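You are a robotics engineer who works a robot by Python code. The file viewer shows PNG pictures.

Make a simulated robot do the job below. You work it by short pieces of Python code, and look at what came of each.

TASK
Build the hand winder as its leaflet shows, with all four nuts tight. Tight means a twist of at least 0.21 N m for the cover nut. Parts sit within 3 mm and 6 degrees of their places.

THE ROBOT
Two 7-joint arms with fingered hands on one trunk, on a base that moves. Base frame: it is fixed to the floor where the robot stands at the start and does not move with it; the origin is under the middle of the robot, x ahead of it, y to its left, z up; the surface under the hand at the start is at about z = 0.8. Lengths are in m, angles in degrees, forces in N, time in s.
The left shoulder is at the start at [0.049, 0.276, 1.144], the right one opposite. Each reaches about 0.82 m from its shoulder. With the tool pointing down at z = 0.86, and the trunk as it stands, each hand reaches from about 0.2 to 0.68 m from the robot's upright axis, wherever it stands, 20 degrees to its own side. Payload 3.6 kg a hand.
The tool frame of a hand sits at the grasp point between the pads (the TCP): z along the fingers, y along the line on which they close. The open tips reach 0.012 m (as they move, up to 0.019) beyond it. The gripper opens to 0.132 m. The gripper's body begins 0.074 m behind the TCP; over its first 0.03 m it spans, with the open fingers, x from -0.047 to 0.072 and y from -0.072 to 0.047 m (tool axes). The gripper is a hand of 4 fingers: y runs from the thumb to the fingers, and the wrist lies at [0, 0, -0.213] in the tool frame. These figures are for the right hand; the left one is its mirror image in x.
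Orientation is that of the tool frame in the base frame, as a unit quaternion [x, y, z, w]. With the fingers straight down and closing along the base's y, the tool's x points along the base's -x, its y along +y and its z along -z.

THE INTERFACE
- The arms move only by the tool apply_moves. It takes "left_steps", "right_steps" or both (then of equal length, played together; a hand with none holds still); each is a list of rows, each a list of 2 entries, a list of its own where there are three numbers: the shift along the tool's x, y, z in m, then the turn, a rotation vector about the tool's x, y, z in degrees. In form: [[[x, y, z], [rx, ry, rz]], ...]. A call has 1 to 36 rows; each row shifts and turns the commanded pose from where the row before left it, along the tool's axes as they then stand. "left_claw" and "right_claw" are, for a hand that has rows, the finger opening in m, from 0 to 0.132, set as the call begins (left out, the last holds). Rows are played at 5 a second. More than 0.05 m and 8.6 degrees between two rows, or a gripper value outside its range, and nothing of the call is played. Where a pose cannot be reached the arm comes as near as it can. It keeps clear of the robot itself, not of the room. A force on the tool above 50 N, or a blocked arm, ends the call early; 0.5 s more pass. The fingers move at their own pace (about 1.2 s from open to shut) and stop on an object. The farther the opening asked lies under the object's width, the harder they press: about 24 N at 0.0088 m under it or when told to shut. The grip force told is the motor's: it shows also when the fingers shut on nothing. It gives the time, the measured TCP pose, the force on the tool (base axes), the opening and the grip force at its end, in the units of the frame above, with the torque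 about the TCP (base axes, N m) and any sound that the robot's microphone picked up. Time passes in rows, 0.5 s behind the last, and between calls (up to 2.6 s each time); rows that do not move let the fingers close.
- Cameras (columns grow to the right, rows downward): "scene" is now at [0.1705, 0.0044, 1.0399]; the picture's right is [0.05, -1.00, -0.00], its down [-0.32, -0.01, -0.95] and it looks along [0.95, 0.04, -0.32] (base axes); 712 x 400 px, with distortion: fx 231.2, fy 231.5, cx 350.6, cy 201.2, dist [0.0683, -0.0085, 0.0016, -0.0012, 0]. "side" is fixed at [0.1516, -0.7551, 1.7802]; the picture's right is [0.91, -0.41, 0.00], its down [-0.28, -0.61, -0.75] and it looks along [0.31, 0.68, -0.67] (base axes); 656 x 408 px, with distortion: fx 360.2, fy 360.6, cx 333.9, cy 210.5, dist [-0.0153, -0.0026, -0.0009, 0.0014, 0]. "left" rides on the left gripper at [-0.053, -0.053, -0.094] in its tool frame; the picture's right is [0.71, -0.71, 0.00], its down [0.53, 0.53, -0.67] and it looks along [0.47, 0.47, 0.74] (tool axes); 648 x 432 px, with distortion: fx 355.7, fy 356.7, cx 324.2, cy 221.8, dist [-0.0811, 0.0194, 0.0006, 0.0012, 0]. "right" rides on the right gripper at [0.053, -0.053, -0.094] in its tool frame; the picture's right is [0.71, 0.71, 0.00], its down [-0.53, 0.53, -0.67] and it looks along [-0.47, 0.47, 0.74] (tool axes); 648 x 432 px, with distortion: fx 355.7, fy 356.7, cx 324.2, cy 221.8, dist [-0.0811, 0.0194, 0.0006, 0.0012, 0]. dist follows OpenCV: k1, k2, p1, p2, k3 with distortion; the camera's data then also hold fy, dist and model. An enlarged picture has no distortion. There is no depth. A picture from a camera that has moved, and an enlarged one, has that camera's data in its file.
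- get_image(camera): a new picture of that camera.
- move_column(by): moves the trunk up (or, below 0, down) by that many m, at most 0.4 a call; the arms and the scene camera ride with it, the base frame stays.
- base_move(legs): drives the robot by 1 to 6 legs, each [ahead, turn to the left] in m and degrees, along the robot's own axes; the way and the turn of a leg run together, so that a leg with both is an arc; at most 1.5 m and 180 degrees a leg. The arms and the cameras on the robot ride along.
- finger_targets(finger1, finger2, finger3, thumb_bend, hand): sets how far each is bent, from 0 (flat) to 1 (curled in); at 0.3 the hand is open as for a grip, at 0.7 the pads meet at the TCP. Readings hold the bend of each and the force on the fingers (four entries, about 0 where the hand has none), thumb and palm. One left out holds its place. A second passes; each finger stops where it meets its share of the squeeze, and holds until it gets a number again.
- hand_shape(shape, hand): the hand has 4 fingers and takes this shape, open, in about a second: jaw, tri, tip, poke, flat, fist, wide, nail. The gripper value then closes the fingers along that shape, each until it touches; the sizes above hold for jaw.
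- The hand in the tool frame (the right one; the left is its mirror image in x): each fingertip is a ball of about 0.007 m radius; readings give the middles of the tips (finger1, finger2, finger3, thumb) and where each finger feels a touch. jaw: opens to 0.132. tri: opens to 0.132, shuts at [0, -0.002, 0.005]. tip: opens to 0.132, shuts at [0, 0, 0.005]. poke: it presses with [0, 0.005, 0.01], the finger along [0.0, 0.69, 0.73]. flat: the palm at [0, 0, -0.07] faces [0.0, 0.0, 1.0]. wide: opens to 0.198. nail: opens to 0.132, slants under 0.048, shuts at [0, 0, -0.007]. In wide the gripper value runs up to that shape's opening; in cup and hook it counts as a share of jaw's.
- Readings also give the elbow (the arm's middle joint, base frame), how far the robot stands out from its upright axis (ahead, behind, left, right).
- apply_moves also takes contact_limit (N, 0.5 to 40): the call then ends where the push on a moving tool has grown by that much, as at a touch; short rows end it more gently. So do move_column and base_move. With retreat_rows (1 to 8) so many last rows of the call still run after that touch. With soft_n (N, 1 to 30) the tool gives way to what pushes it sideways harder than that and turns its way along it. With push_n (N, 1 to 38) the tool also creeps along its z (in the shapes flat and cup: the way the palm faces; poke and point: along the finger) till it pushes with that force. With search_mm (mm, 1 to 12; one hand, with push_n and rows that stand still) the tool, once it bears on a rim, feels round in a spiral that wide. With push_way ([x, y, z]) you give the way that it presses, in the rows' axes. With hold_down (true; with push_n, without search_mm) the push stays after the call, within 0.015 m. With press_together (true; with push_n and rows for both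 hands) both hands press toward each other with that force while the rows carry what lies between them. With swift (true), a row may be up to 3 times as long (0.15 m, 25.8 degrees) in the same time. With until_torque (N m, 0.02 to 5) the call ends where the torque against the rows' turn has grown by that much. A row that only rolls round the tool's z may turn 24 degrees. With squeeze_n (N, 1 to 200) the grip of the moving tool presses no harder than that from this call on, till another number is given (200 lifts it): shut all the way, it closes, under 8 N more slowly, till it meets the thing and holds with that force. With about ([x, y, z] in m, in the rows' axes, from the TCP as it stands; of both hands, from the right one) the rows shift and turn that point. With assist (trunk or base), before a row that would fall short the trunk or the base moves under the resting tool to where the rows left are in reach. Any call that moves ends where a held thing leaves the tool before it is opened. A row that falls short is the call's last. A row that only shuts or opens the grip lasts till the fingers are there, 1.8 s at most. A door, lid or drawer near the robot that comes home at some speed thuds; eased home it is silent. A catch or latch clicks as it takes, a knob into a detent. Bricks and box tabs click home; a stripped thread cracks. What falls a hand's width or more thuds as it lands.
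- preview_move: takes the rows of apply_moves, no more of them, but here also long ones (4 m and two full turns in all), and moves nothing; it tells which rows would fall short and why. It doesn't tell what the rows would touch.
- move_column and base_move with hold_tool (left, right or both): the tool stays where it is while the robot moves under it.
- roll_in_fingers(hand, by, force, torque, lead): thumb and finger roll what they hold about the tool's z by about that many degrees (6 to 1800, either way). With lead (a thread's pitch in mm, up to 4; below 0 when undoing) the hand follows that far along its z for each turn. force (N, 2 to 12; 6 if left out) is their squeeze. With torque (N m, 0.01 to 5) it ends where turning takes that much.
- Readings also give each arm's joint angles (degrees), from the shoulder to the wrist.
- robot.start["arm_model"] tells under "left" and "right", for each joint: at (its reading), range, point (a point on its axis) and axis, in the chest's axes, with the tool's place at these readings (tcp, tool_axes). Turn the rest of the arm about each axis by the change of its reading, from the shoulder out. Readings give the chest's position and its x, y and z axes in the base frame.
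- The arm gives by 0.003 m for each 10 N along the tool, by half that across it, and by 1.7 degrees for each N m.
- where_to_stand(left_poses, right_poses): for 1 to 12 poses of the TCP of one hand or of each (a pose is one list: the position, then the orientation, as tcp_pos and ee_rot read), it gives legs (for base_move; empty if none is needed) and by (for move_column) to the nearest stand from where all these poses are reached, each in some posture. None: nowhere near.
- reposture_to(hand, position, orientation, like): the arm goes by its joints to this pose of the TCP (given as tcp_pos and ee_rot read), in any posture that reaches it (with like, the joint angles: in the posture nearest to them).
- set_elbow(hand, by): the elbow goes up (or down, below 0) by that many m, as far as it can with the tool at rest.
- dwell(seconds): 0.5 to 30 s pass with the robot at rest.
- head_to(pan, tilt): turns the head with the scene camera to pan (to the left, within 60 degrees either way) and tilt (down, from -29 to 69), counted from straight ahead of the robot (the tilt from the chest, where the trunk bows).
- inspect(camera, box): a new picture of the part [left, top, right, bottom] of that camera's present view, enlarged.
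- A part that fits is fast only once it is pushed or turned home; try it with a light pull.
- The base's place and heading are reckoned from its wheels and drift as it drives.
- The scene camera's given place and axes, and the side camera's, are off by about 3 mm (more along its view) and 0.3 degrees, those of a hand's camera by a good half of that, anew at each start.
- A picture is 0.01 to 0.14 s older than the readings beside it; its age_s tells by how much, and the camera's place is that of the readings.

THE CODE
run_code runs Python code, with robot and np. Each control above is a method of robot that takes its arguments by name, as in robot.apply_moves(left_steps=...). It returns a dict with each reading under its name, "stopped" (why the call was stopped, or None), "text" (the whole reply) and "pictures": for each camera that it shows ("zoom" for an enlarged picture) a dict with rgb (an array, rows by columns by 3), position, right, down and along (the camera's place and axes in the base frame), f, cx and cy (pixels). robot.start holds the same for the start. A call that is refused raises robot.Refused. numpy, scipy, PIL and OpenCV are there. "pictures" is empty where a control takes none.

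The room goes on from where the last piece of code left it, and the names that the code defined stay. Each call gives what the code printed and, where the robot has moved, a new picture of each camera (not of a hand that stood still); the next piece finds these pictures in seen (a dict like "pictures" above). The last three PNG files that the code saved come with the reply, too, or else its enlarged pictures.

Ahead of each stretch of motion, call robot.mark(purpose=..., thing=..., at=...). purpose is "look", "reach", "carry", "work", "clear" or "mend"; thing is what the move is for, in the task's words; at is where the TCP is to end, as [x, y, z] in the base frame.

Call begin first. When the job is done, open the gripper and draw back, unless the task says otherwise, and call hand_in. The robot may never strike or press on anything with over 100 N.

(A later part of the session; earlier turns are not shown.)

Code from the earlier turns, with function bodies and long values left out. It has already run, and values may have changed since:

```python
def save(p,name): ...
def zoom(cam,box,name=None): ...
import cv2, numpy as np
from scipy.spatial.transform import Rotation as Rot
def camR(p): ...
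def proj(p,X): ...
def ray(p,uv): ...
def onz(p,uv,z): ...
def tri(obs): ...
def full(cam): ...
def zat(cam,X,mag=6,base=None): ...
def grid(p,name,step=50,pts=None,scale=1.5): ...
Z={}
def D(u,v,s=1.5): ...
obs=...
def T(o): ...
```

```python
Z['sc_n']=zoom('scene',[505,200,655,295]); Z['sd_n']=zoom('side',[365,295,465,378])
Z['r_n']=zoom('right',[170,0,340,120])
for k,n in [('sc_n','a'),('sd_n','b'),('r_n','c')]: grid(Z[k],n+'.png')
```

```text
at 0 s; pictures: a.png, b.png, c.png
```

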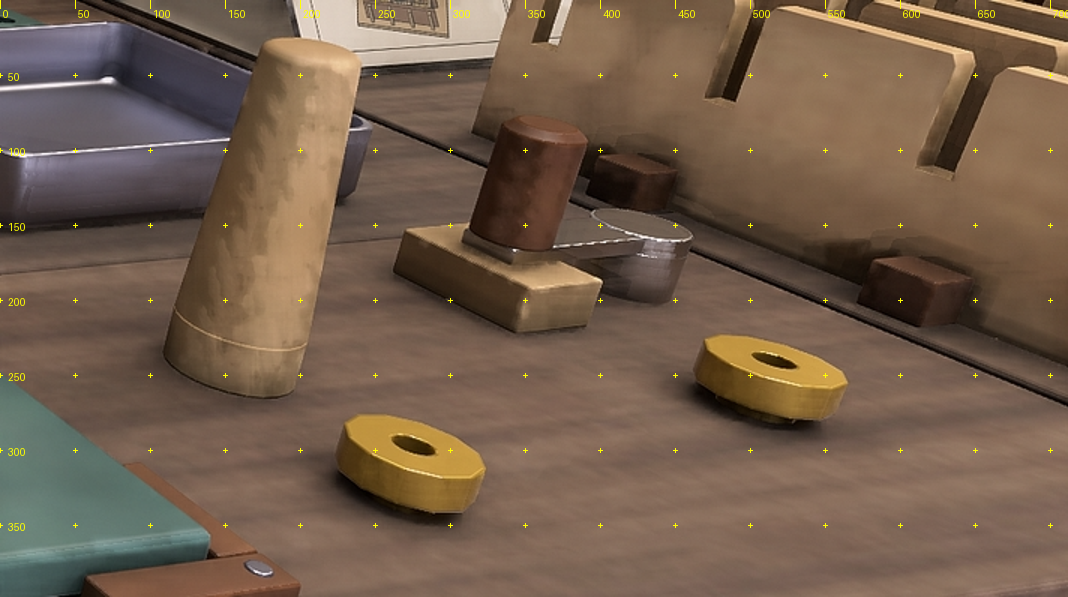

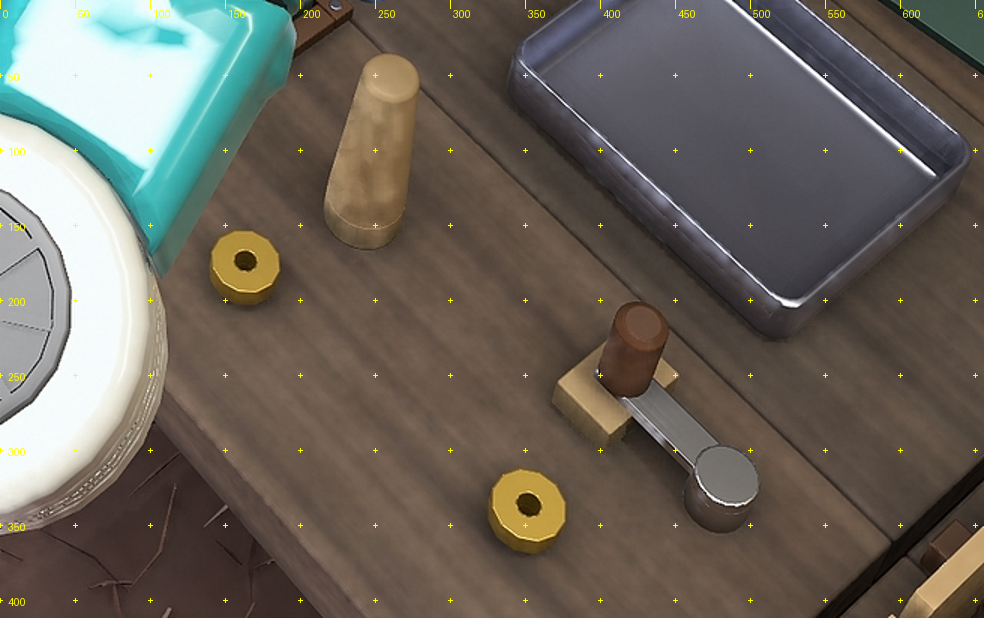

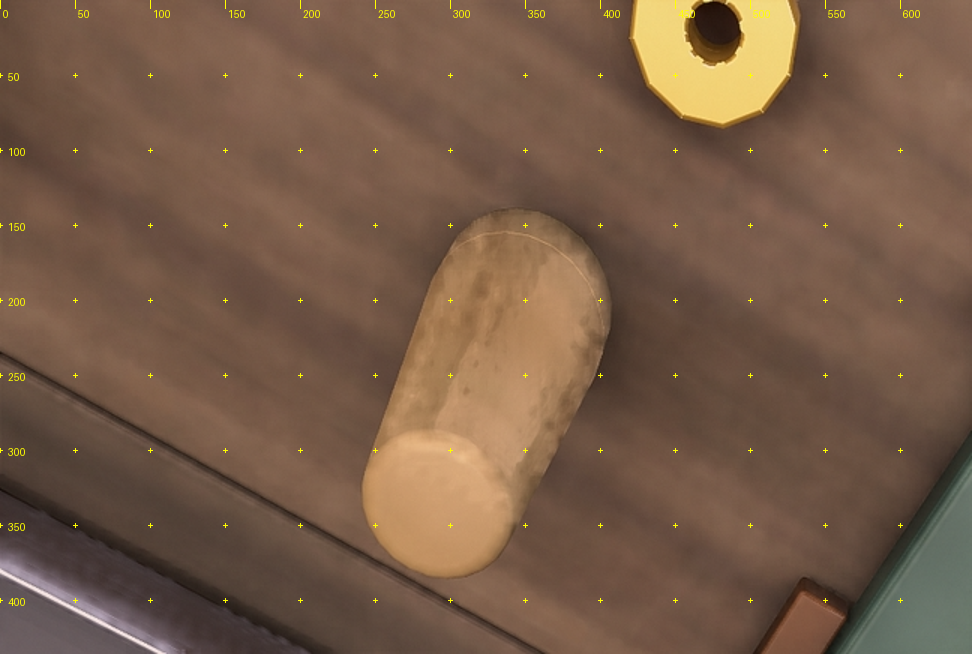

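```python
from scipy.optimize import least_squares
CAMOF={'sc':'scene','sd':'side','l':'left','r':'right'}
OBS={k:list(v) for k,v in obs.items()}
OBS['A3'].append(('sc_pl2',186,228)); OBS['K2'].append(('r_pl2',141,160)); OBS['PNR'].append(('r_pl1',914,617))
OBS['PNL'].append(('sd_w',662,524));OBS['PFL'].append(('sd_w',876,412))
OBS.update({'W1':[('sc_w2',318,277),('sd_w',469,363),('l_w',478,314)],'W2':[('sc_w',752,234),('sd_w',394,282),('l_w',382,465)],
'W3':[('sc_w',446,310),('sd_w',351,243),('l_w',327,538)],'RED':[('sc_w2',786,252),('sd_w',552,461),('l_w',598,123)],
'GW':[('sc_g2',290,245),('sd_w',753,215),('l_w',36,31)],'GB':[('sc_g1',388,98),('sd_w',623,25)],'GY':[('sc_g2',673,146),('sd_w',810,300)],
'BC':[('sc_w2',989,469),('sd_w',520,571),('l_w',783,77)],
'S1':[('sc_b',155,407),('sc_pl1',665,35),('sd_pl',647,193),('r_pl2',391,606)],'S2':[('sc_b',232,308),('r_p3',966,403)],
'S3':[('sc_b',377,154),('sd_b',239,121),('r_p3',565,516)],'S4':[('sc_b',529,114),('sd_b',371,163),('r_p3',344,505)],
'N1':[('sc_b',299,177),('sd_b',316,101),('r_p3',486,551)],'N2':[('sc_b',491,292),('sd_b',205,219),('r_p3',576,348)],
'N3':[('sc_n',413,445),('sd_n',245,260),('r_n',714,32)],'N4':[('sc_n',774,360),('sd_n',528,504)],
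'HNL':[('sc_c',245,325),('sd_b',392,304),('r_p3',251,293)],'HFL':[('sc_c',95,237),('sd_b',495,211),('r_p3',181,462)],
'HNR':[('sc_c',735,273),('sd_b',728,539)],'HFR':[('sc_c',540,196),('sd_b',826,427)],
'H1':[('sc_c',280,267),('sd_b',517,306),('r_p3',79,341)],'H3':[('sc_c',561,240),('sd_b',720,443)],
'CONE':[('sc_n',312,52),('sd_n',391,77),('r_n',438,505)],'CRK':[('sc_n',545,128),('sd_n',643,324)],'CRH':[('sc_n',641,225),('sd_n',726,475)],
'GUI':[('sc_b',806,351),('sd_b',193,346),('r_p3',510,140)],'RNR':[('sc_pl2',937,488),('r_pl1',482,57)],'RFR':[('r_pl1',118,609),('sd_pl',884,550)],'RNL':[('sd_pl',197,240),('sc_pl1',215,593)]})
CAMS=['scene','side','left','right']
OFF={c:np.zeros(6) for c in CAMS}
def corr(p,cam,off=None):
    o=OFF[cam] if off is None else off
    R=camR(p); U,_,V=np.linalg.svd(R); R=U@V
    q=dict(p); q['position']=np.array(p['position'])+o[:3]@R
    R2=Rot.from_rotvec(o[3:]).as_matrix().T@R
    q['right'],q['down'],q['along']=R2
    return q
def camof(k): return CAMOF[k.split('_')[0]]
def C(k): return corr(Z[k],camof(k))
P={}
SAMEZ=[['PNL','PFL','PNR','PFR'],['A1','A3'],['K1','K2'],['S1','S2','S3','S4'],['N1','N2','N3','N4'],['HNL','HFL','HNR','HFR','H1','H3'],['RNR','RFR','RNL'],['W1','W2']]
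FIX={}
def bundle(verbose=True):
    names=[n for n in OBS]
    for n in names:
        if n not in P: P[n]=tri([(C(k),D(u,v)) for k,u,v in OBS[n]])[0]
    x0=np.concatenate([OFF[c] for c in CAMS]+[P[n] for n in names])
    keys=sorted({k for n in names for k,_,_ in OBS[n]})
    def res(x,det=False):
        off={c:x[6*i:6*i+6] for i,c in enumerate(CAMS)}; X={n:x[24+3*i:27+3*i] for i,n in enumerate(names)}
        cp={k:corr(Z[k],camof(k),off[camof(k)]) for k in keys}
        r=[];dd=[]
        for n in names:
            for k,u,v in OBS[n]:
                p=cp[k]; e=proj(p,X[n])-np.array(D(u,v)); dist=(X[n]-p['position'])@p['along']
                s=np.hypot(1.0,0.0002*p['f']/dist); r+=list(e/s); dd.append((n,k,np.round(e*dist/p['f']*1000,2)))
        for c in CAMS:
            s=1 if c in('scene','side') else .6
            r+=list(off[c][:3]/(s*np.array([.002,.002,.004])))+list(off[c][3:]/(s*np.radians(.25)))
        for g in SAMEZ:
            zs=np.array([X[n][2] for n in g if n in X]); r+=list((zs-zs.mean())/.0002)
        for n,(v,s) in FIX.items(): r+=list((X[n]-v)/s)
        return dd if det else np.array(r)
    s=least_squares(res,x0,x_scale=.001,loss='soft_l1',f_scale=2)
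    x=s.x; cov=np.linalg.inv(s.jac.T@s.jac); sd=np.sqrt(np.diag(cov))
    for i,c in enumerate(CAMS): OFF[c]=x[6*i:6*i+6]; print(c,np.round(OFF[c][:3]*1000,2),np.round(np.degrees(OFF[c][3:]),3))
    for i,n in enumerate(names):
        P[n]=x[24+3*i:27+3*i]
        if verbose: print(n,P[n],np.round(sd[24+3*i:27+3*i]*1000,1))
    dd=res(x,True); print('rms mm',np.sqrt(np.mean([e@e for _,_,e in dd]))); print([d for d in dd if np.linalg.norm(d[2])>.6])
bundle()
```

```text
scene [ 1.21  0.65 -3.74] [ 0.011 -0.091  0.018]
side [-0.96 -0.73  1.59] [ 0.13  -0.19   0.101]
left [ 0.12  0.65 -0.82] [-0.103  0.01  -0.008]
right [-0.71  0.02  3.92] [ 0.037 -0.028  0.146]
PNL [0.4219 0.0671 0.8804] [1.2 1.3 1.5]
PFL [0.5159 0.0879 0.8804] [1.3 1.4 1.6]
A1 [0.4786 0.0335 0.8478] [1.3 1.3 1.6]
A2 [ 0.492  -0.0278  0.868 ] [1.2 1.2 1.6]
A3 [ 0.5037 -0.0804  0.8478] [1.2 1.2 1.6]
PNR [ 0.4634 -0.1211  0.8804] [1.2 1.1 1.5]
PFR [ 0.5572 -0.1002  0.8805] [1.3 1.2 1.6]
K1 [ 0.4755 -0.1664  0.8282] [1.2 1.1 1.7]
K2 [ 0.547  -0.1844  0.8281] [1.2 1.2 1.7]
W1 [0.4024 0.2418 0.8181] [1.3 1.7 1.7]
W2 [0.3901 0.302  0.8181] [1.4 1.9 1.7]
W3 [0.383  0.3419 0.8099] [1.4 2.1 1.8]
RED [0.4149 0.1791 0.8141] [1.3 1.5 1.7]
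GW [0.5362 0.2616 0.8334] [1.5 1.8 1.8]
GB [0.5206 0.3686 0.8636] [1.7 2.3 1.8]
GY [0.525  0.1727 0.8633] [1.5 1.6 1.7]
BC [0.3852 0.1355 0.8054] [1.3 1.4 1.7]
S1 [ 0.5917 -0.0083  0.8463] [1.3 1.3 1.7]
S2 [ 0.6526 -0.0289  0.8462] [1.5 1.3 1.7]
S3 [ 0.7823 -0.0803  0.8463] [1.7 1.4 1.7]
S4 [ 0.8289 -0.1356  0.8463] [1.9 1.4 1.7]
N1 [ 0.8515 -0.0633  0.8158] [2.  1.5 1.8]
N2 [ 0.7445 -0.1111  0.8159] [1.7 1.4 1.8]
N3 [ 0.506  -0.3034  0.8158] [1.2 1.3 1.8]
N4 [ 0.5514 -0.4328  0.8158] [1.5 1.6 1.8]
HNL [ 0.8066 -0.1962  0.8068] [1.9 1.4 1.9]
HFL [ 0.8976 -0.1669  0.8068] [2.2 1.5 1.9]
HNR [ 0.8655 -0.3796  0.8068] [2.2 1.7 1.9]
HFR [ 0.9565 -0.35    0.8068] [2.4 1.7 1.9]
H1 [ 0.8659 -0.2244  0.8068] [2.1 1.5 1.9]
H3 [ 0.9012 -0.3353  0.8068] [2.3 1.6 1.9]
CONE [ 0.5651 -0.2984  0.8993] [1.3 1.3 1.6]
CRK [ 0.6115 -0.408   0.8595] [1.5 1.5 1.8]
CRH [ 0.6216 -0.4562  0.8225] [1.6 1.6 1.9]
GUI [ 0.6869 -0.1844  0.823 ] [1.5 1.3 1.8]
RNR [ 0.4653 -0.2413  0.8088] [1.2 1.2 1.7]
RFR [ 0.6056 -0.2107  0.8088] [1.4 1.3 1.7]
RNL [0.3931 0.0872 0.8088] [1.3 1.4 1.7]
rms mm 0.19531021077089789
[]
at 0 s; pictures: none, as the robot has not moved
```

```python
def rad(k,n,u,v):
    "distance of silhouette ray to the vertical axis through n, and height there"
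    X=P[n] if isinstance(n,str) else n
    o,d=ray(C(k),D(u,v)); t=((X-o)[:2]@d[:2])/(d[:2]@d[:2]); q=o+t*d
    return round(np.linalg.norm((q-X)[:2])*1000,2), round(q[2],4)
def hz(k,n,u,v,r):
    "height where the ray meets the cylinder of radius r (front)"
    X=P[n] if isinstance(n,str) else n
    o,d=ray(C(k),D(u,v)); t=((X-o)[:2]@d[:2])/(d[:2]@d[:2]); q=o+t*d; e=np.linalg.norm((q-X)[:2])
    t-=np.sqrt(max(r*r-e*e,0))/np.linalg.norm(d[:2]); return round((o+t*d)[2],4)
def dia(k,n,a,b): 
    x,y=rad(k,n,*a),rad(k,n,*b); return round(x[0]+y[0],1),x[1],y[1]
print('post',dia('sc_pl1','PNL',(312,380),(349,380)),hz('sc_pl1','PNL',338,487,.004),'thread end',hz('sc_pl1','PNL',326,294,.004))
print('A1',dia('sc_pl1','A1',(493,280),(524,280)),hz('sc_pl1','A1',509,334,.004))
print('A2',dia('sc_pl1','A2',(731,250),(760,250)),hz('sc_pl1','A2',742,309,.004))
print('K1',dia('sc_pl2','K1',(563,405),(603,410)),hz('sc_pl2','K1',580,438,.004))
print('washer',dia('sc_w2','W1',(217,315),(419,250)),'hole',dia('sc_w2','W1',(281,291),(355,264)))
print('washer side',dia('sd_w','W1',(440,363),(498,363)),dia('sd_w','W1',(458,363),(480,363)), hz('sd_w','W1',470,391,.014))
print('red',dia('sd_w','RED',(529,461),(575,461)),dia('sd_w','RED',(541,461),(563,461)),hz('sd_w','RED',553,490,.0095))
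print('S',dia('sc_b','S1',(115,407),(194,407)),dia('sc_b','S1',(133,407),(177,407)),hz('sc_pl1','S1',663,169,.008), hz('sc_b','S2',228,488,.008))
print('N',dia('sd_n','N4',(489,508),(566,508)),dia('sd_n','N4',(516,504),(541,504)),hz('sc_b','N2',490,343,.015),hz('sc_b','N2',490,353,.009))
print('GB top',dia('sc_g1','GB',(352,115),(430,100)),'shaft',dia('sc_g1','GB',(374,255),(486,222)),hz('sc_g1','GB',460,357,.009),hz('sc_g1','GB',415,176,.009), 'OD',dia('sd_w','GB',(524,135),(738,120)))
print('GY top',dia('sc_g2','GY',(643,170),(708,165)),'shaft',dia('sc_g2','GY',(643,290),(738,280)),hz('sc_g2','GY',698,355,.009),hz('sc_g2','GY',684,227,.009),hz('sc_g2','GY',712,451,.009),'OD',dia('sd_w','GY',(762,385),(864,380)))
print('GW hub',dia('sc_g2','GW',(241,262),(339,238)),dia('sc_g2','GW',(266,250),(313,240)),hz('sc_g2','GW',297,311,.009),'OD',dia('sd_w','GW',(663,240),(846,235)))
print('cone',dia('sc_n','CONE',(259,55),(360,68)),dia('sc_n','CONE',(174,315),(306,348)),hz('sc_n','CONE',232,393,.017))
print('guide',dia('sc_b','GUI',(762,390),(841,392)),hz('sc_b','GUI',797,441,.01))
print('knob',dia('sd_n','CRK',(612,335),(668,338)),'hub',dia('sd_n','CRH',(693,475),(759,477)),hz('sd_n','CRH',718,532,.012))
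for a,b in [('PNL','PFL'),('PNR','PFR'),('PNL','PNR'),('PFL','PFR'),('A1','A2'),('A2','A3'),('A1','A3'),('HNL','HFL'),('HNL','HNR'),('H1','H3'),('CRK','CRH')]:
    d=P[b]-P[a]; print(a,b,round(np.linalg.norm(d[:2])*1000,1),round(np.degrees(np.arctan2(d[1],d[0])),1))
```

```text
post (np.float64(7.9), np.float64(0.8406), np.float64(0.8394)) 0.8147 thread end 0.8646
A1 (np.float64(8.0), np.float64(0.8281), np.float64(0.8279)) 0.8144
A2 (np.float64(7.6), np.float64(0.8298), np.float64(0.8305)) 0.8146
K1 (np.float64(8.0), np.float64(0.8192), np.float64(0.8209)) 0.8145
washer (np.float64(23.8), np.float64(0.8189), np.float64(0.8161)) hole (np.float64(8.8), np.float64(0.8183), np.float64(0.8178))
washer side (np.float64(23.2), np.float64(0.8202), np.float64(0.8161)) (np.float64(8.8), np.float64(0.8188), np.float64(0.8173)) 0.8156
red (np.float64(18.0), np.float64(0.8151), np.float64(0.8123)) (np.float64(8.6), np.float64(0.8143), np.float64(0.813)) 0.8069
S (np.float64(17.7), np.float64(0.8461), np.float64(0.8467)) (np.float64(9.8), np.float64(0.8462), np.float64(0.8465)) 0.8011 0.7999
N (np.float64(25.5), np.float64(0.8012), np.float64(0.8254)) (np.float64(8.2), np.float64(0.8121), np.float64(0.8199)) 0.8057 0.8001
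GB top (np.float64(11.7), np.float64(0.8619), np.float64(0.8612)) shaft (np.float64(17.7), np.float64(0.8326), np.float64(0.8332)) 0.8102 0.8499 OD (np.float64(95.2), np.float64(0.8077), np.float64(0.8075))
GY top (np.float64(11.8), np.float64(0.8593), np.float64(0.8581)) shaft (np.float64(17.7), np.float64(0.8337), np.float64(0.8321)) 0.822 0.8501 0.8 OD (np.float64(41.3), np.float64(0.8182), np.float64(0.8191))
GW hub (np.float64(18.0), np.float64(0.8321), np.float64(0.8324)) (np.float64(8.6), np.float64(0.8334), np.float64(0.8332)) 0.8226 OD (np.float64(77.2), np.float64(0.823), np.float64(0.8212))
cone (np.float64(21.8), np.float64(0.896), np.float64(0.8974)) (np.float64(31.3), np.float64(0.8129), np.float64(0.8139)) 0.8017
guide (np.float64(19.7), np.float64(0.8099), np.float64(0.8127)) 0.8009
knob (np.float64(18.7), np.float64(0.8439), np.float64(0.8582)) hub (np.float64(20.7), np.float64(0.811), np.float64(0.8328)) 0.802
PNL PFL 96.3 12.5
PNR PFR 96.2 12.6
PNL PNR 192.7 -77.6
PFL PFR 192.6 -77.6
A1 A2 62.7 -77.7
A2 A3 53.9 -77.4
A1 A3 116.6 -77.6
HNL HFL 95.6 17.8
HNL HNR 192.7 -72.2
H1 H3 116.4 -72.3
CRK CRH 49.3 -78.1
at 0 s; pictures: none, as the robot has not moved
```

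```python
def Rdown(yaw):
    "tool straight down; yaw 0 = start orientation; yaw turns about base +z"
    return Rot.from_euler('z',yaw,degrees=True)*Rot.from_quat([0,1,0,0])
def pose(X,yaw): return [float(x) for x in X]+[float(x) for x in Rdown(yaw).as_quat()]
def wts(**k):
    r=robot.where_to_stand(**k); return r['text']
print(wts(left_poses=[pose([.383,.342,.82],12),pose([.52,.369,.86],0),pose([.504,-.08,.83],0),pose([.504,-.08,.93],0)]))
print(wts(right_poses=[pose([.85,-.063,.82],0)]))
print(wts(right_poses=[pose([.88,-.27,.82],0)]))
print(wts(right_poses=[pose([.88,-.27,.82],0),pose([.85,-.063,.82],0),pose([.422,.067,.88],0),pose([.463,-.121,.88],0),pose([.506,-.303,.82],0),pose([.49,-.017,.93],0)]))
print(wts(right_poses=[pose([.88,-.27,.82],0),pose([.85,-.063,.82],0),pose([.463,-.121,.88],0),pose([.506,-.303,.82],0),pose([.49,-.017,.93],0)],left_poses=[pose([.383,.342,.82],12),pose([.52,.369,.86],0),pose([.504,-.08,.83],0),pose([.422,.067,.88],0)]))
print(robot.start['text'][:300])
a=zoom('side',[130,230,420,408],'a.png'); b=zoom('scene',[200,250,712,400],'b.png')
```

```text
legs: [[0.0, -45.0], [0.1061, 0.0], [0.0, 45.0]]
by: 0.0
legs: [[0.225, 0.0], [0.0, 30.0]]
by: 0.0
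legs: [[0.225, 0.0], [0.0, 30.0]]
by: -0.1
legs: [[0.0, -26.6], [0.3354, 0.0], [0.0, 86.6]]
by: 0.2
legs: None
by: None
clock: 0.0
left_tcp_pos: [0.4487, 0.1587, 1.1148]
left_ee_rot: [0.0, 1.0, 0.0, -0.001]
left_ft_force: [-0.2, -0.5, 1.8]
left_moment: [-0.01, 0.04, 0.01]
left_width: 0.1319
left_finger_force: 0.0
left_shape: jaw
left_bend: [0.3, 0.3, 0.3, 0.3]
left_finger forces: [0.0, 0.0, 0.0, 0.1, 0.0, 0.0]
left_f
at 0 s; pictures: scene, side, a.png, b.png
```

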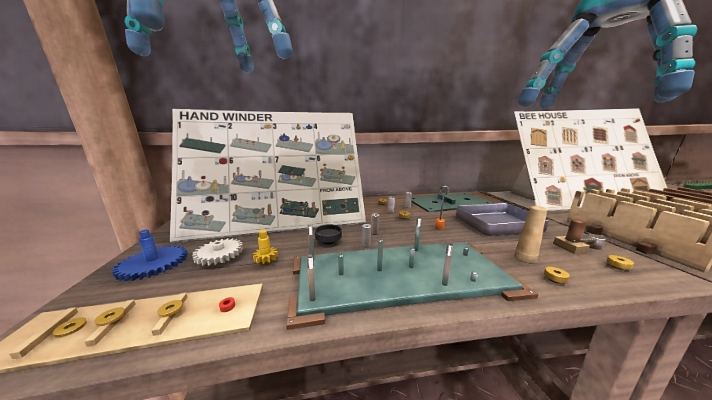

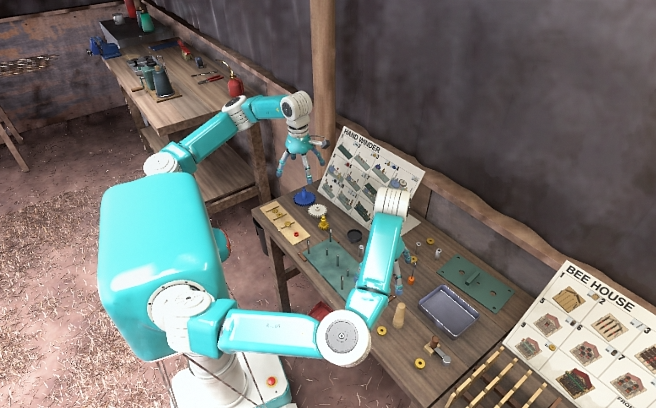

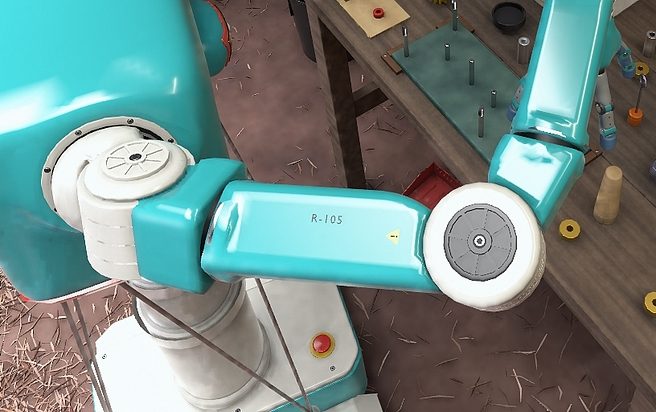

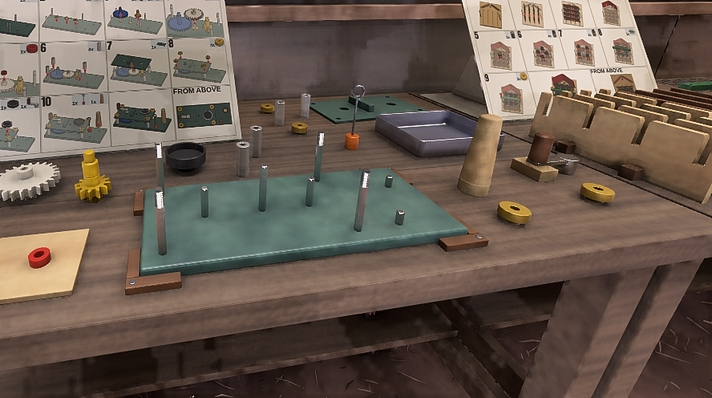

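```python
ST=robot.start
def cur(h,st=None):
    st=st or ST
    return np.array(st[h+'_tcp_pos'],float),Rot.from_quat(st[h+'_ee_rot'])
def rel(p0,R0,p1,R1):
    return [[float(x) for x in R0.inv().apply(np.array(p1)-p0)],[float(x) for x in np.degrees((R0.inv()*R1).as_rotvec())]]
def prev(h,poses):
    p,R=cur(h); rows=[]
    for X,Rr in poses:
        if not isinstance(Rr,Rot): Rr=Rdown(Rr)
        rows.append(rel(p,R,X,Rr)); p,R=np.array(X,float),Rr
    t=robot.preview_move(**{h+'_steps':rows})['text']; return t
for y in [0,-45,45,-90]:
    print(y,prev('left',[([.402,.242,.87],y),([.402,.242,.825],y),([.402,.242,.92],y),([.504,-.08,.92],y),([.504,-.08,.83],y)]))
Z['sc_h']=zoom('scene',[500,0,712,120]); Z['sd_h']=zoom('side',[265,100,345,190]); Z['sc_hl']=zoom('scene',[110,0,310,100])
for k,n in [('sc_h','a'),('sd_h','b'),('sc_hl','c')]: grid(Z[k],n+'.png')
```

```text
0 every row is in reach
left fingertips at the last pose, as now bent (base frame): [[0.576, -0.079, 0.827], [0.503, -0.006, 0.827], [0.43, -0.079, 0.827], [0.503, -0.152, 0.827]]
-45 every row is in reach
left fingertips at the last pose, as now bent (base frame): [[0.555, -0.131, 0.827], [0.555, -0.027, 0.827], [0.452, -0.027, 0.827], [0.452, -0.131, 0.827]]
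45 every row is in reach
left fingertips at the last pose, as now bent (base frame): [[0.555, -0.027, 0.827], [0.452, -0.027, 0.827], [0.452, -0.131, 0.827], [0.555, -0.131, 0.827]]
-90 every row is in reach
left fingertips at the last pose, as now bent (base frame): [[0.503, -0.152, 0.827], [0.576, -0.079, 0.827], [0.503, -0.006, 0.827], [0.43, -0.079, 0.827]]
at 0 s; pictures: scene, side, a.png, b.png, c.png
```

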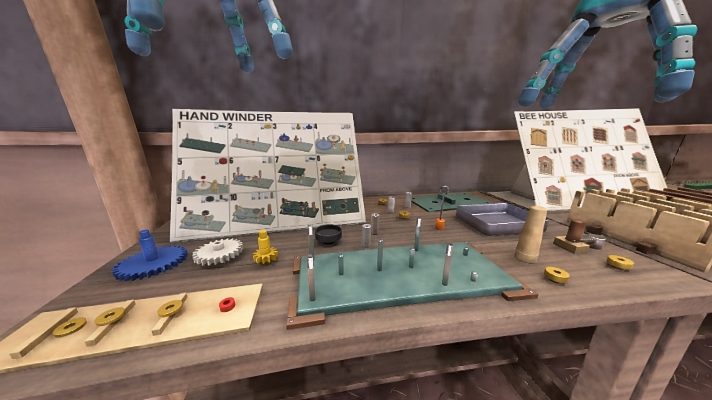

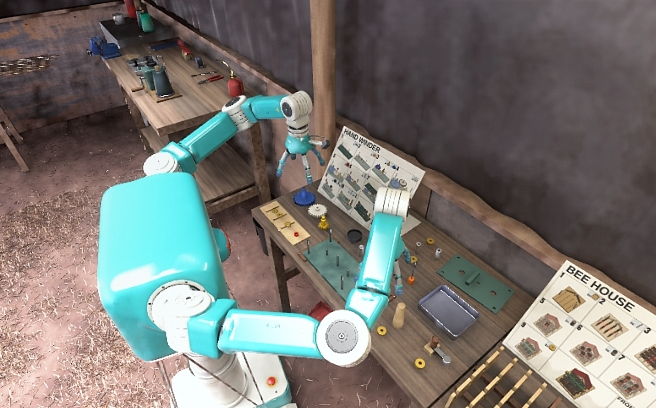

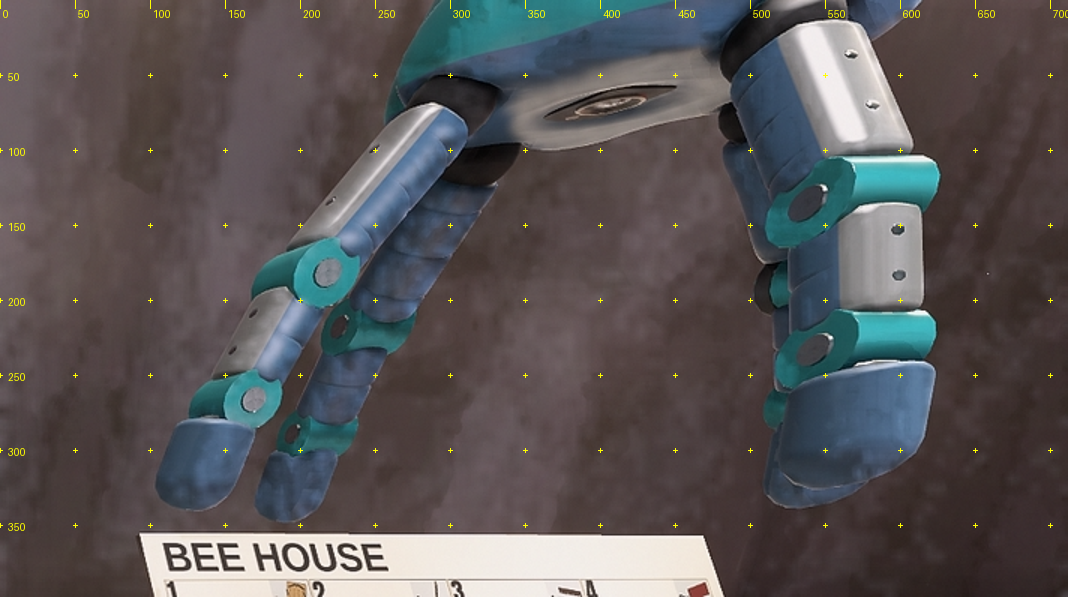

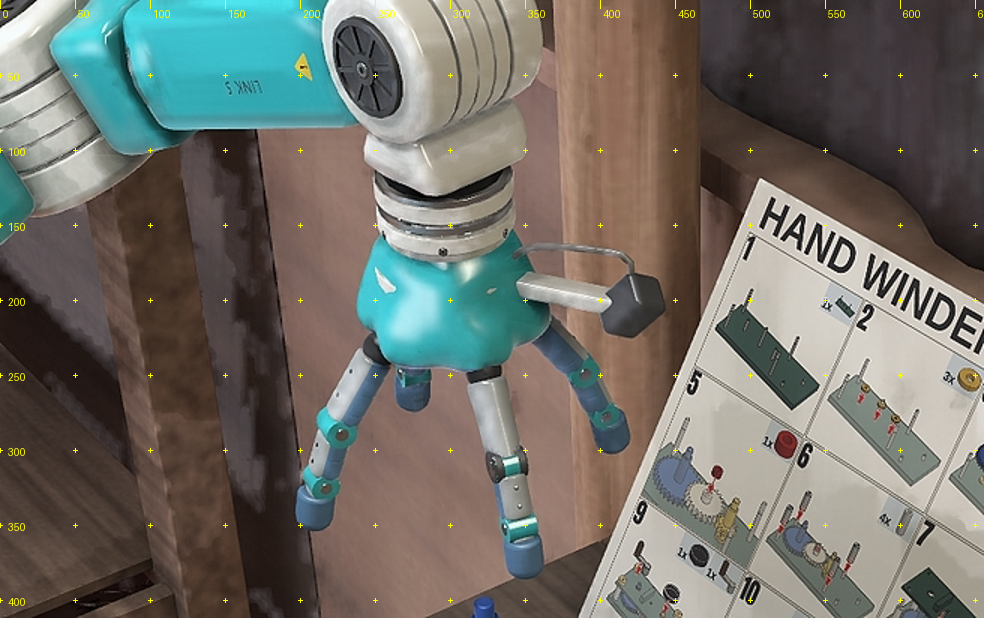

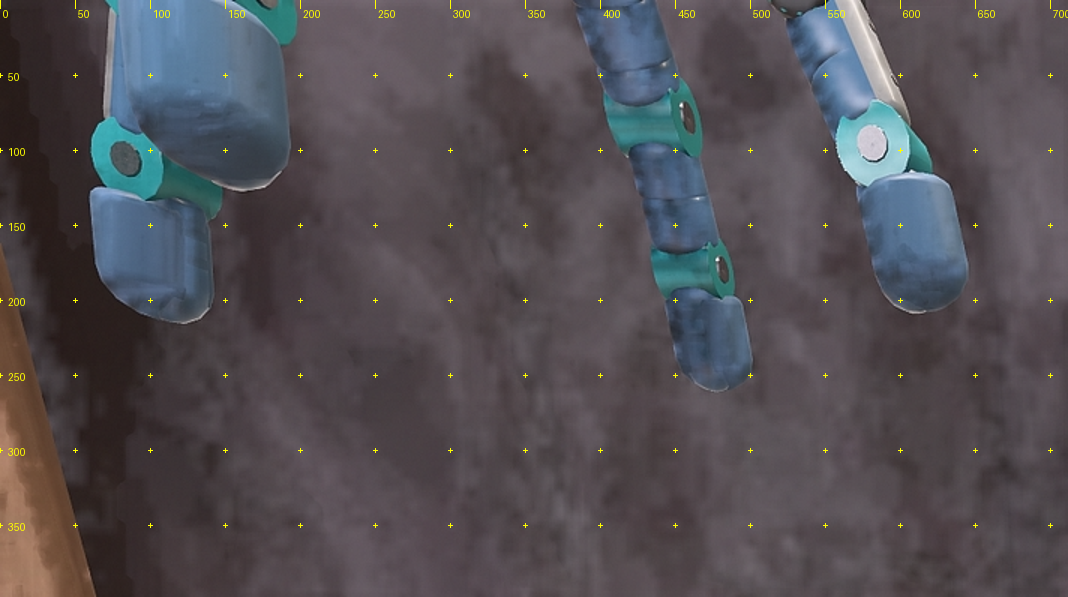

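```python
from scipy.spatial.transform import Slerp
from scipy.ndimage import gaussian_filter1d
def toR(r): return r if isinstance(r,Rot) else Rdown(r)
def path(p0,R0,wps,v=0.04,w=8.0,acc=0.012,vend=0.004,blend=0.02):
    "rounded path through waypoints [(pos,rot)], sampled to rows with an eased pace"
    ps=[np.array(p0,float)]+[np.array(x[0],float) for x in wps]; Rs=[R0]+[toR(x[1]) for x in wps]
    k=v/w  # m per degree
    L=[max(np.linalg.norm(ps[i+1]-ps[i]),k*np.degrees((Rs[i].inv()*Rs[i+1]).magnitude()),1e-6) for i in range(len(wps))]
    s=np.r_[0,np.cumsum(L)]; n=max(int(s[-1]/0.0005),20); ss=np.linspace(0,s[-1],n)
    X=np.stack([np.interp(ss,s,[p[j] for p in ps]) for j in range(3)],1)
    q=np.array([r.as_quat() for r in Rs])
    Q=Slerp(s,Rot.from_quat(q))(np.clip(ss,0,s[-1]))
    if len(wps)>1 and blend>0:
        sg=blend/2/(s[-1]/(n-1)); m=min(int(4*sg)+1,n-1)
        Xp=np.r_[2*X[0]-X[m:0:-1],X,2*X[-1]-X[-2:-m-2:-1]]
        X=gaussian_filter1d(Xp,sg,axis=0,mode='nearest')[m:m+n]; X[0]=ps[0]; X[-1]=ps[-1]
    vel=np.minimum(v,np.minimum(np.sqrt(vend**2+2*acc*ss),np.sqrt(vend**2+2*acc*0.6*(s[-1]-ss))))
    t=np.r_[0,np.cumsum(np.diff(ss)/(0.5*(vel[1:]+vel[:-1])))]
    N=max(int(np.ceil(t[-1])),1); si=np.interp(np.linspace(0,t[-1],N+1)[1:],t,ss)
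    Xo=np.stack([np.interp(si,ss,X[:,j]) for j in range(3)],1); Ro=Slerp(ss,Q)(np.clip(si,0,ss[-1]))
    return [(Xo[i],Ro[i]) for i in range(N)]
def rows_of(p,R,poses):
    rows=[]
    for X,Rr in poses: rows.append(rel(p,R,X,Rr)); p,R=np.array(X,float),Rr
    return rows
ZERO=[[0.,0.,0.],[0.,0.,0.]]
LOG=[]
def yawof(R):
    x=R.apply([-1,0,0]); return np.degrees(np.arctan2(x[1],x[0]))
def show(h,r=None):
    r=r or ST; p,R=cur(h,r)
    print(h,'t',r['clock'],'pos',p,'yaw %.1f'%yawof(R),'zax',R.apply([0,0,1]),'F',r[h+'_ft_force'],'M',r[h+'_moment'],'w',r[h+'_width'],'grip',r[h+'_finger_force'],'stopped:',r['stopped'])
    print('   tips',np.array(r[h+'_fingertips']).tolist(),'ff',r[h+'_finger forces'],'q',r[h+'_joint angles'])
def extra(r):
    known=('left_','right_','clock','trunk travel','robot x','stands out','chest ','head pan','at ')
    for l in r['text'].split('\n'):
        if l.strip() and not l.startswith(known): print('   >>',l)
def upd(r):
    global ST
    ST={**ST,**r}; LOG.append({k:v for k,v in r.items() if k!='pictures'}); extra(r); return r
def play(h,rows,claw=None,quiet=False,**kw):
    for i in range(0,len(rows),36):
        a={h+'_steps':rows[i:i+36]}
        if claw is not None and i==0: a[h+'_claw']=float(claw)
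        r=upd(robot.apply_moves(**a,**kw))
        if r['stopped']: break
    if not quiet: show(h)
    return r
def go(h,wps,claw=None,hold=0,v=0.04,acc=0.012,blend=0.02,vend=0.004,w=8.0,**kw):
    p,R=cur(h); rows=rows_of(p,R,path(p,R,wps,v=v,acc=acc,blend=blend,vend=vend,w=w))+[ZERO]*hold
    return play(h,rows,claw,**kw)
def mark(purpose,thing,at): robot.mark(purpose=purpose,thing=thing,at=[round(float(x),4) for x in at])
def up(X,z): return np.array([X[0],X[1],z],float)
YW=-32.5
mark('reach','washer',up(P['W1'],0.827))
r=go('left',[(up(P['W1'],0.95),YW),(up(P['W1'],0.865),YW)],claw=0.042,blend=0.05)
print(r['text'])
```

```text
>> left joints allow a turn about the tool's z of: [110.0, -230.0]
left t 3.3 pos [0.403  0.2442 0.8685] yaw -32.7 zax [-0.0033  0.003  -1.    ] F [-0.3, -0.2, 1.2] M [0.0, 0.0, -0.02] w 0.0419 grip 0.0 stopped: None
   tips [[-0.0276, 0.0008, 0.0048], [-0.0005, 0.028, 0.0052], [0.0275, -0.0001, 0.0045], [0.0003, -0.0285, 0.0047]] ff [0.0, 0.0, 0.1, 0.0, 0.1, 0.0] q [71.2, 64.4, -70.6, 118.2, -94.6, 83.9, -54.0]
clock: 3.3
left_tcp_pos: [0.403, 0.2442, 0.8685]
left_ee_rot: [0.282, 0.96, 0.001, -0.002]
left_ft_force: [-0.3, -0.2, 1.2]
left_moment: [0.0, 0.0, -0.02]
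left_width: 0.0419
left_finger_force: 0.0
left_shape: jaw
left_bend: [0.57, 0.57, 0.57, 0.58]
left_finger forces: [0.0, 0.0, 0.1, 0.0, 0.1, 0.0]
left_fingertips: [[-0.0276, 0.0008, 0.0048], [-0.0005, 0.028, 0.0052], [0.0275, -0.0001, 0.0045], [0.0003, -0.0285, 0.0047]]
left_joint angles: [71.2, 64.4, -70.6, 118.2, -94.6, 83.9, -54.0]
left_elbow: [0.2719, 0.4996, 1.1163]
right_tcp_pos: [0.5035, -0.2762, 1.0683]
right_ee_rot: [0.0, 1.0, 0.0, -0.001]
right_ft_force: [0.1, 0.7, 0.1]
right_moment: [0.0, 0.0, -0.03]
right_width: 0.132
right_finger_force: 0.1
right_shape: jaw
right_bend: [0.3, 0.3, 0.3, 0.3]
right_finger forces: [0.0, 0.0, 0.0, 0.1, 0.0, 0.1]
right_fingertips: [[0.0722, 0.0003, 0.0056], [0.0005, 0.0713, 0.0053], [-0.0724, 0.0005, 0.0052], [-0.0007, -0.0727, 0.0053]]
right_joint angles: [83.3, 56.6, -47.1, 86.5, -87.2, 114.1, 138.6]
right_elbow: [0.3064, -0.452, 1.1609]
left joints allow a turn about the tool's z of: [110.0, -230.0]
trunk travel left (down, up): [-0.4, 0.276]
robot x, y, heading: [-0.0014, 0.001, 0.3]
stands out: [0.583, 0.25, 0.564, 0.529]
chest position: [0.0096, 0.0007, 1.1141]
chest axes: [[0.9991, 0.0, -0.0427], [0.0, 1.0, 0.0], [0.0427, 0.0, 0.9991]]
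head pan, tilt: [2.7, 18.5]
at 3 s; pictures: scene, left, side
```

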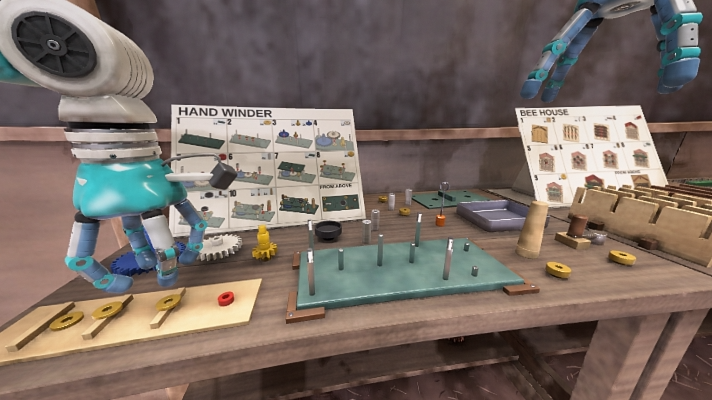

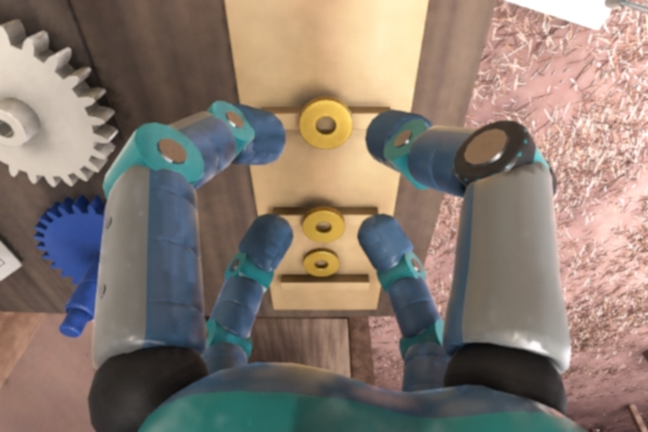

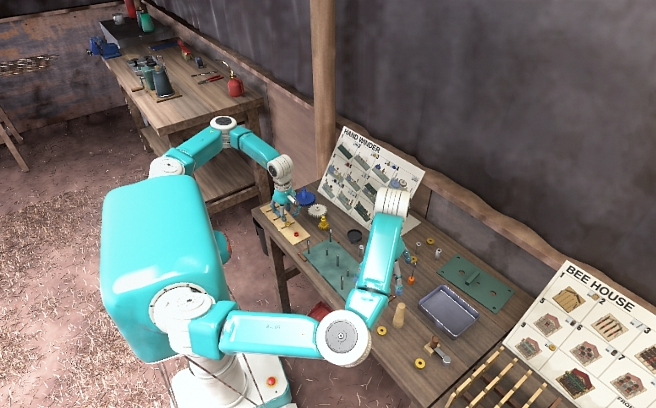

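```python
r=robot.get_image(camera='left'); print(r.keys()); print(r['text'])
Z['l_a1']=zoom('left',[230,85,420,300]); Z['sc_a1']=zoom('scene',[30,150,250,340]); Z['l_a2']=zoom('left',[0,90,200,350])
print(Z['l_a1']['position'],seen['left']['position'])
grid(Z['l_a1'],'a.png',pts=None); grid(Z['sc_a1'],'b.png'); grid(Z['l_a2'],'c.png')
for n in ['W1','W2','W3']: print(n,proj(C('l_a1'),P[n])*1.5, proj(C('sc_a1'),P[n])*1.5)
```

```text
dict_keys(['stopped', 'text', 'taken', 'pictures'])
taken
[0.4197 0.1704 0.9621] [0.4197 0.1704 0.9621]
W1 [489.0033 125.1012] [558.424  469.9599]
W2 [483.3415 431.548 ] [386.3224 486.9673]
W3 [475.8766 542.837 ] [277.0654 513.7885]
at 3 s; pictures: a.png, b.png, c.png
```

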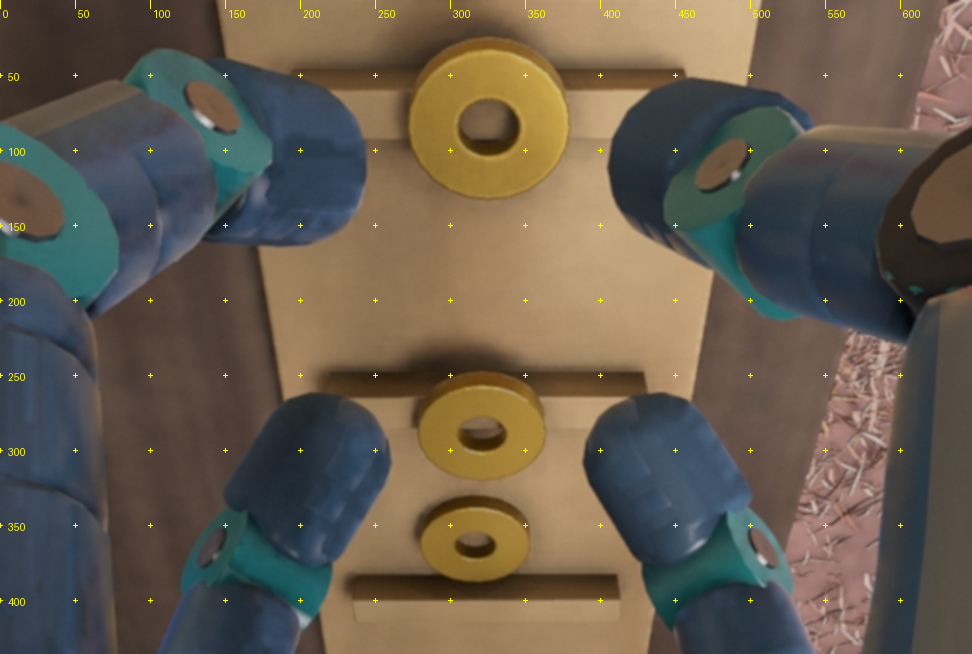

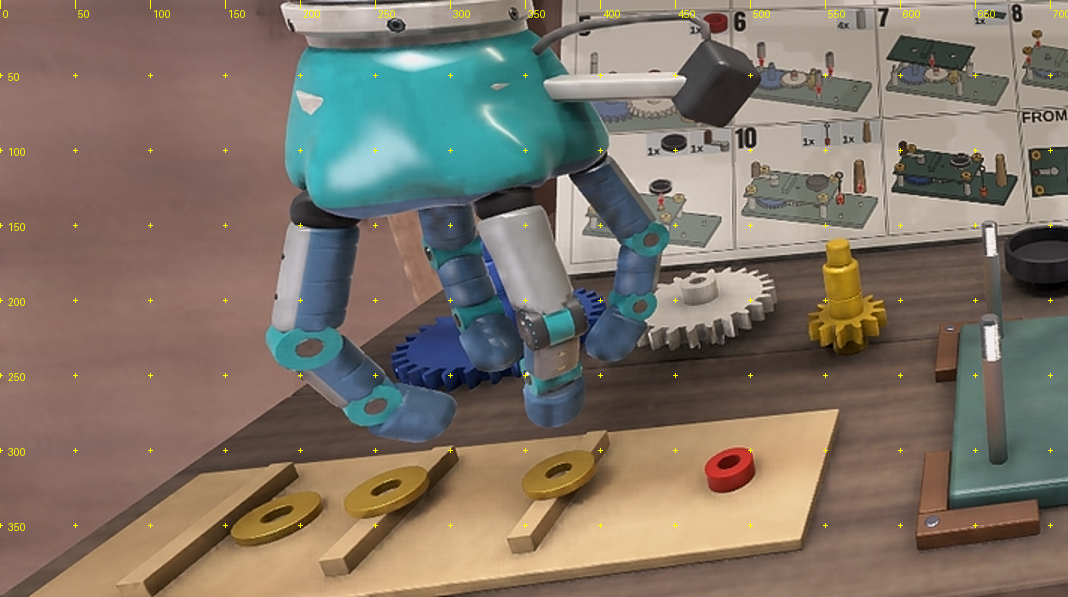

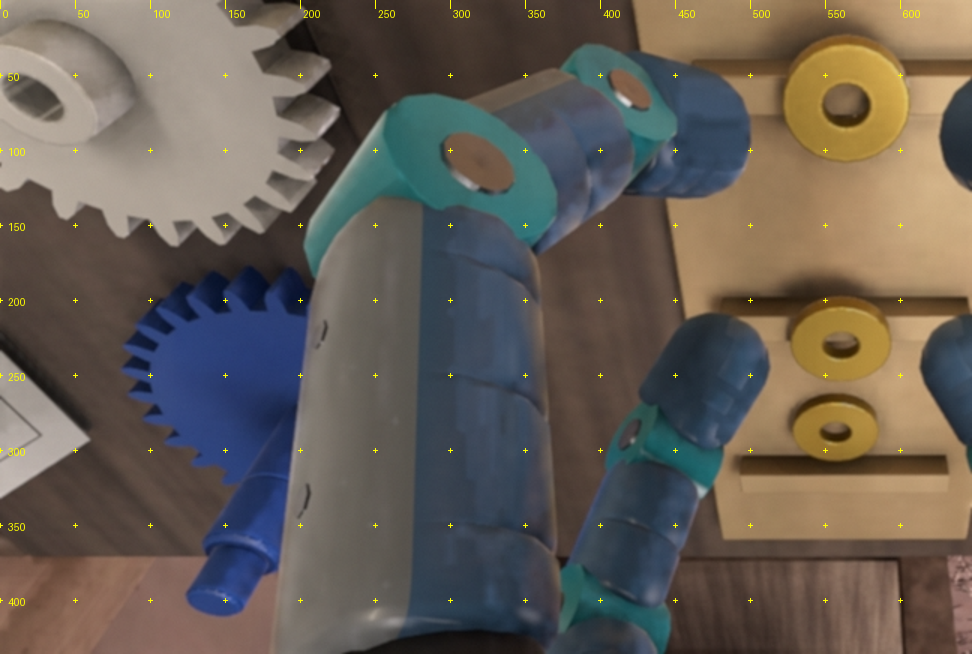

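```python
def add(k,**pts):
    for n,(u,v) in pts.items(): OBS.setdefault(n,[]).append((k,u,v))
add('l_a1',W1=(489,127),W2=(482,433),W3=(475,545)); add('l_a2',GW=(30,91),GB=(216,597))
bundle(False); print({n:P[n] for n in ['W1','W2','W3','A1','A2','A3']})
p,R=cur('left')
def toolray(k,u,v,h='left',st=None):
    p,R=cur(h,st); o,d=ray(C(k),D(u,v)); return R.inv().apply(o-p),R.inv().apply(d)
for nm,(u,v) in dict(base=(325,210),pip=(309,347),dip=(375,407),pipout=(266,340),tiplow=(415,442),tipin=(456,410)).items():
    o,d=toolray('sc_a1',u,v); xx=0.007 if nm in('pip','dip') else 0; t=(xx-o[0])/d[0]; print(nm,o+t*d)
```

```text
scene [ 0.94  0.56 -4.04] [-0.024 -0.05   0.022]
side [-0.94 -0.81  1.56] [ 0.119 -0.198  0.145]
left [ 0.61  0.8  -0.56] [-0.085 -0.    -0.147]
right [-0.61 -0.15  3.73] [ 0.062 -0.018  0.181]
rms mm 0.23562008070176563
[('GW', 'l_w', array([ 0.2 , -0.74])), ('GB', 'sd_w', array([-0.06,  0.68])), ('GB', 'l_a2', array([-0.24,  0.62]))]
{'W1': array([0.4021, 0.2419, 0.8182]), 'W2': array([0.3899, 0.302 , 0.8182]), 'W3': array([0.3827, 0.3418, 0.8102]), 'A1': array([0.4783, 0.0335, 0.8478]), 'A2': array([ 0.4917, -0.0278,  0.868 ]), 'A3': array([ 0.5034, -0.0804,  0.8478])}
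base [0.     0.3647 0.024 ]
pip [0.007  0.7402 0.2624]
dip [0.007  0.3976 0.1879]
pipout [0.     1.6666 0.5916]
tiplow [0.     0.3335 0.1939]
tipin [0.     0.155  0.0895]
at 3 s; pictures: none, as the robot has not moved
```

```python
for nm,(u,v) in dict(base=(325,210),pip=(309,347),dip=(375,407),pipout=(266,340),tiplow=(415,442),tipin=(456,410),dipout=(350,420)).items():
    o,d=toolray('sc_a1',u,v); yy=np.sign(o[1])*0.007 if nm in('pip','dip') else 0; t=(yy-o[1])/d[1]; print(nm,o+t*d)
print(o)
```

```text
base [ 0.0364  0.     -0.0741]
pip [ 0.0505 -0.007  -0.0345]
dip [ 0.0416 -0.007  -0.0071]
pipout [ 0.0578  0.     -0.0382]
tiplow [0.0348 0.     0.0146]
tipin [0.0221 0.     0.0089]
dipout [ 0.0475  0.     -0.0025]
[ 0.0693 -0.3304 -0.163 ]
at 3 s; pictures: none, as the robot has not moved
```

```python
r=go('left',[(up(P['W1'],0.8218),YW)],v=0.02,acc=0.006,vend=0.002,hold=1)
Z['l_b1']=zoom('left',[230,110,420,300]); Z['sc_b1']=zoom('scene',[100,255,250,340])
grid(Z['l_b1'],'a.png'); grid(Z['sc_b1'],'b.png')
print(proj(C('l_b1'),P['W1'])*1.5,proj(C('sc_b1'),P['W1'])*1.5)
```

```text
>> left joints allow a turn about the tool's z of: [120.0, -240.0]
left t 5.0 pos [0.4009 0.2407 0.8206] yaw -32.5 zax [ 0.0046 -0.0055 -1.    ] F [0.0, 0.4, 0.0] M [0.0, 0.01, 0.03] w 0.0419 grip 0.0 stopped: None
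   tips [[-0.0276, 0.0008, 0.0048], [-0.0005, 0.028, 0.0052], [0.0275, -0.0001, 0.0045], [0.0003, -0.0285, 0.0047]] ff [0.0, 0.0, 0.0, 0.0, 0.1, 0.0] q [66.5, 61.7, -73.4, 116.6, -101.2, 79.7, -53.5]
[458.1096 310.1765] [477.1258 317.9009]
at 5 s; pictures: scene, left, side, a.png, b.png
```

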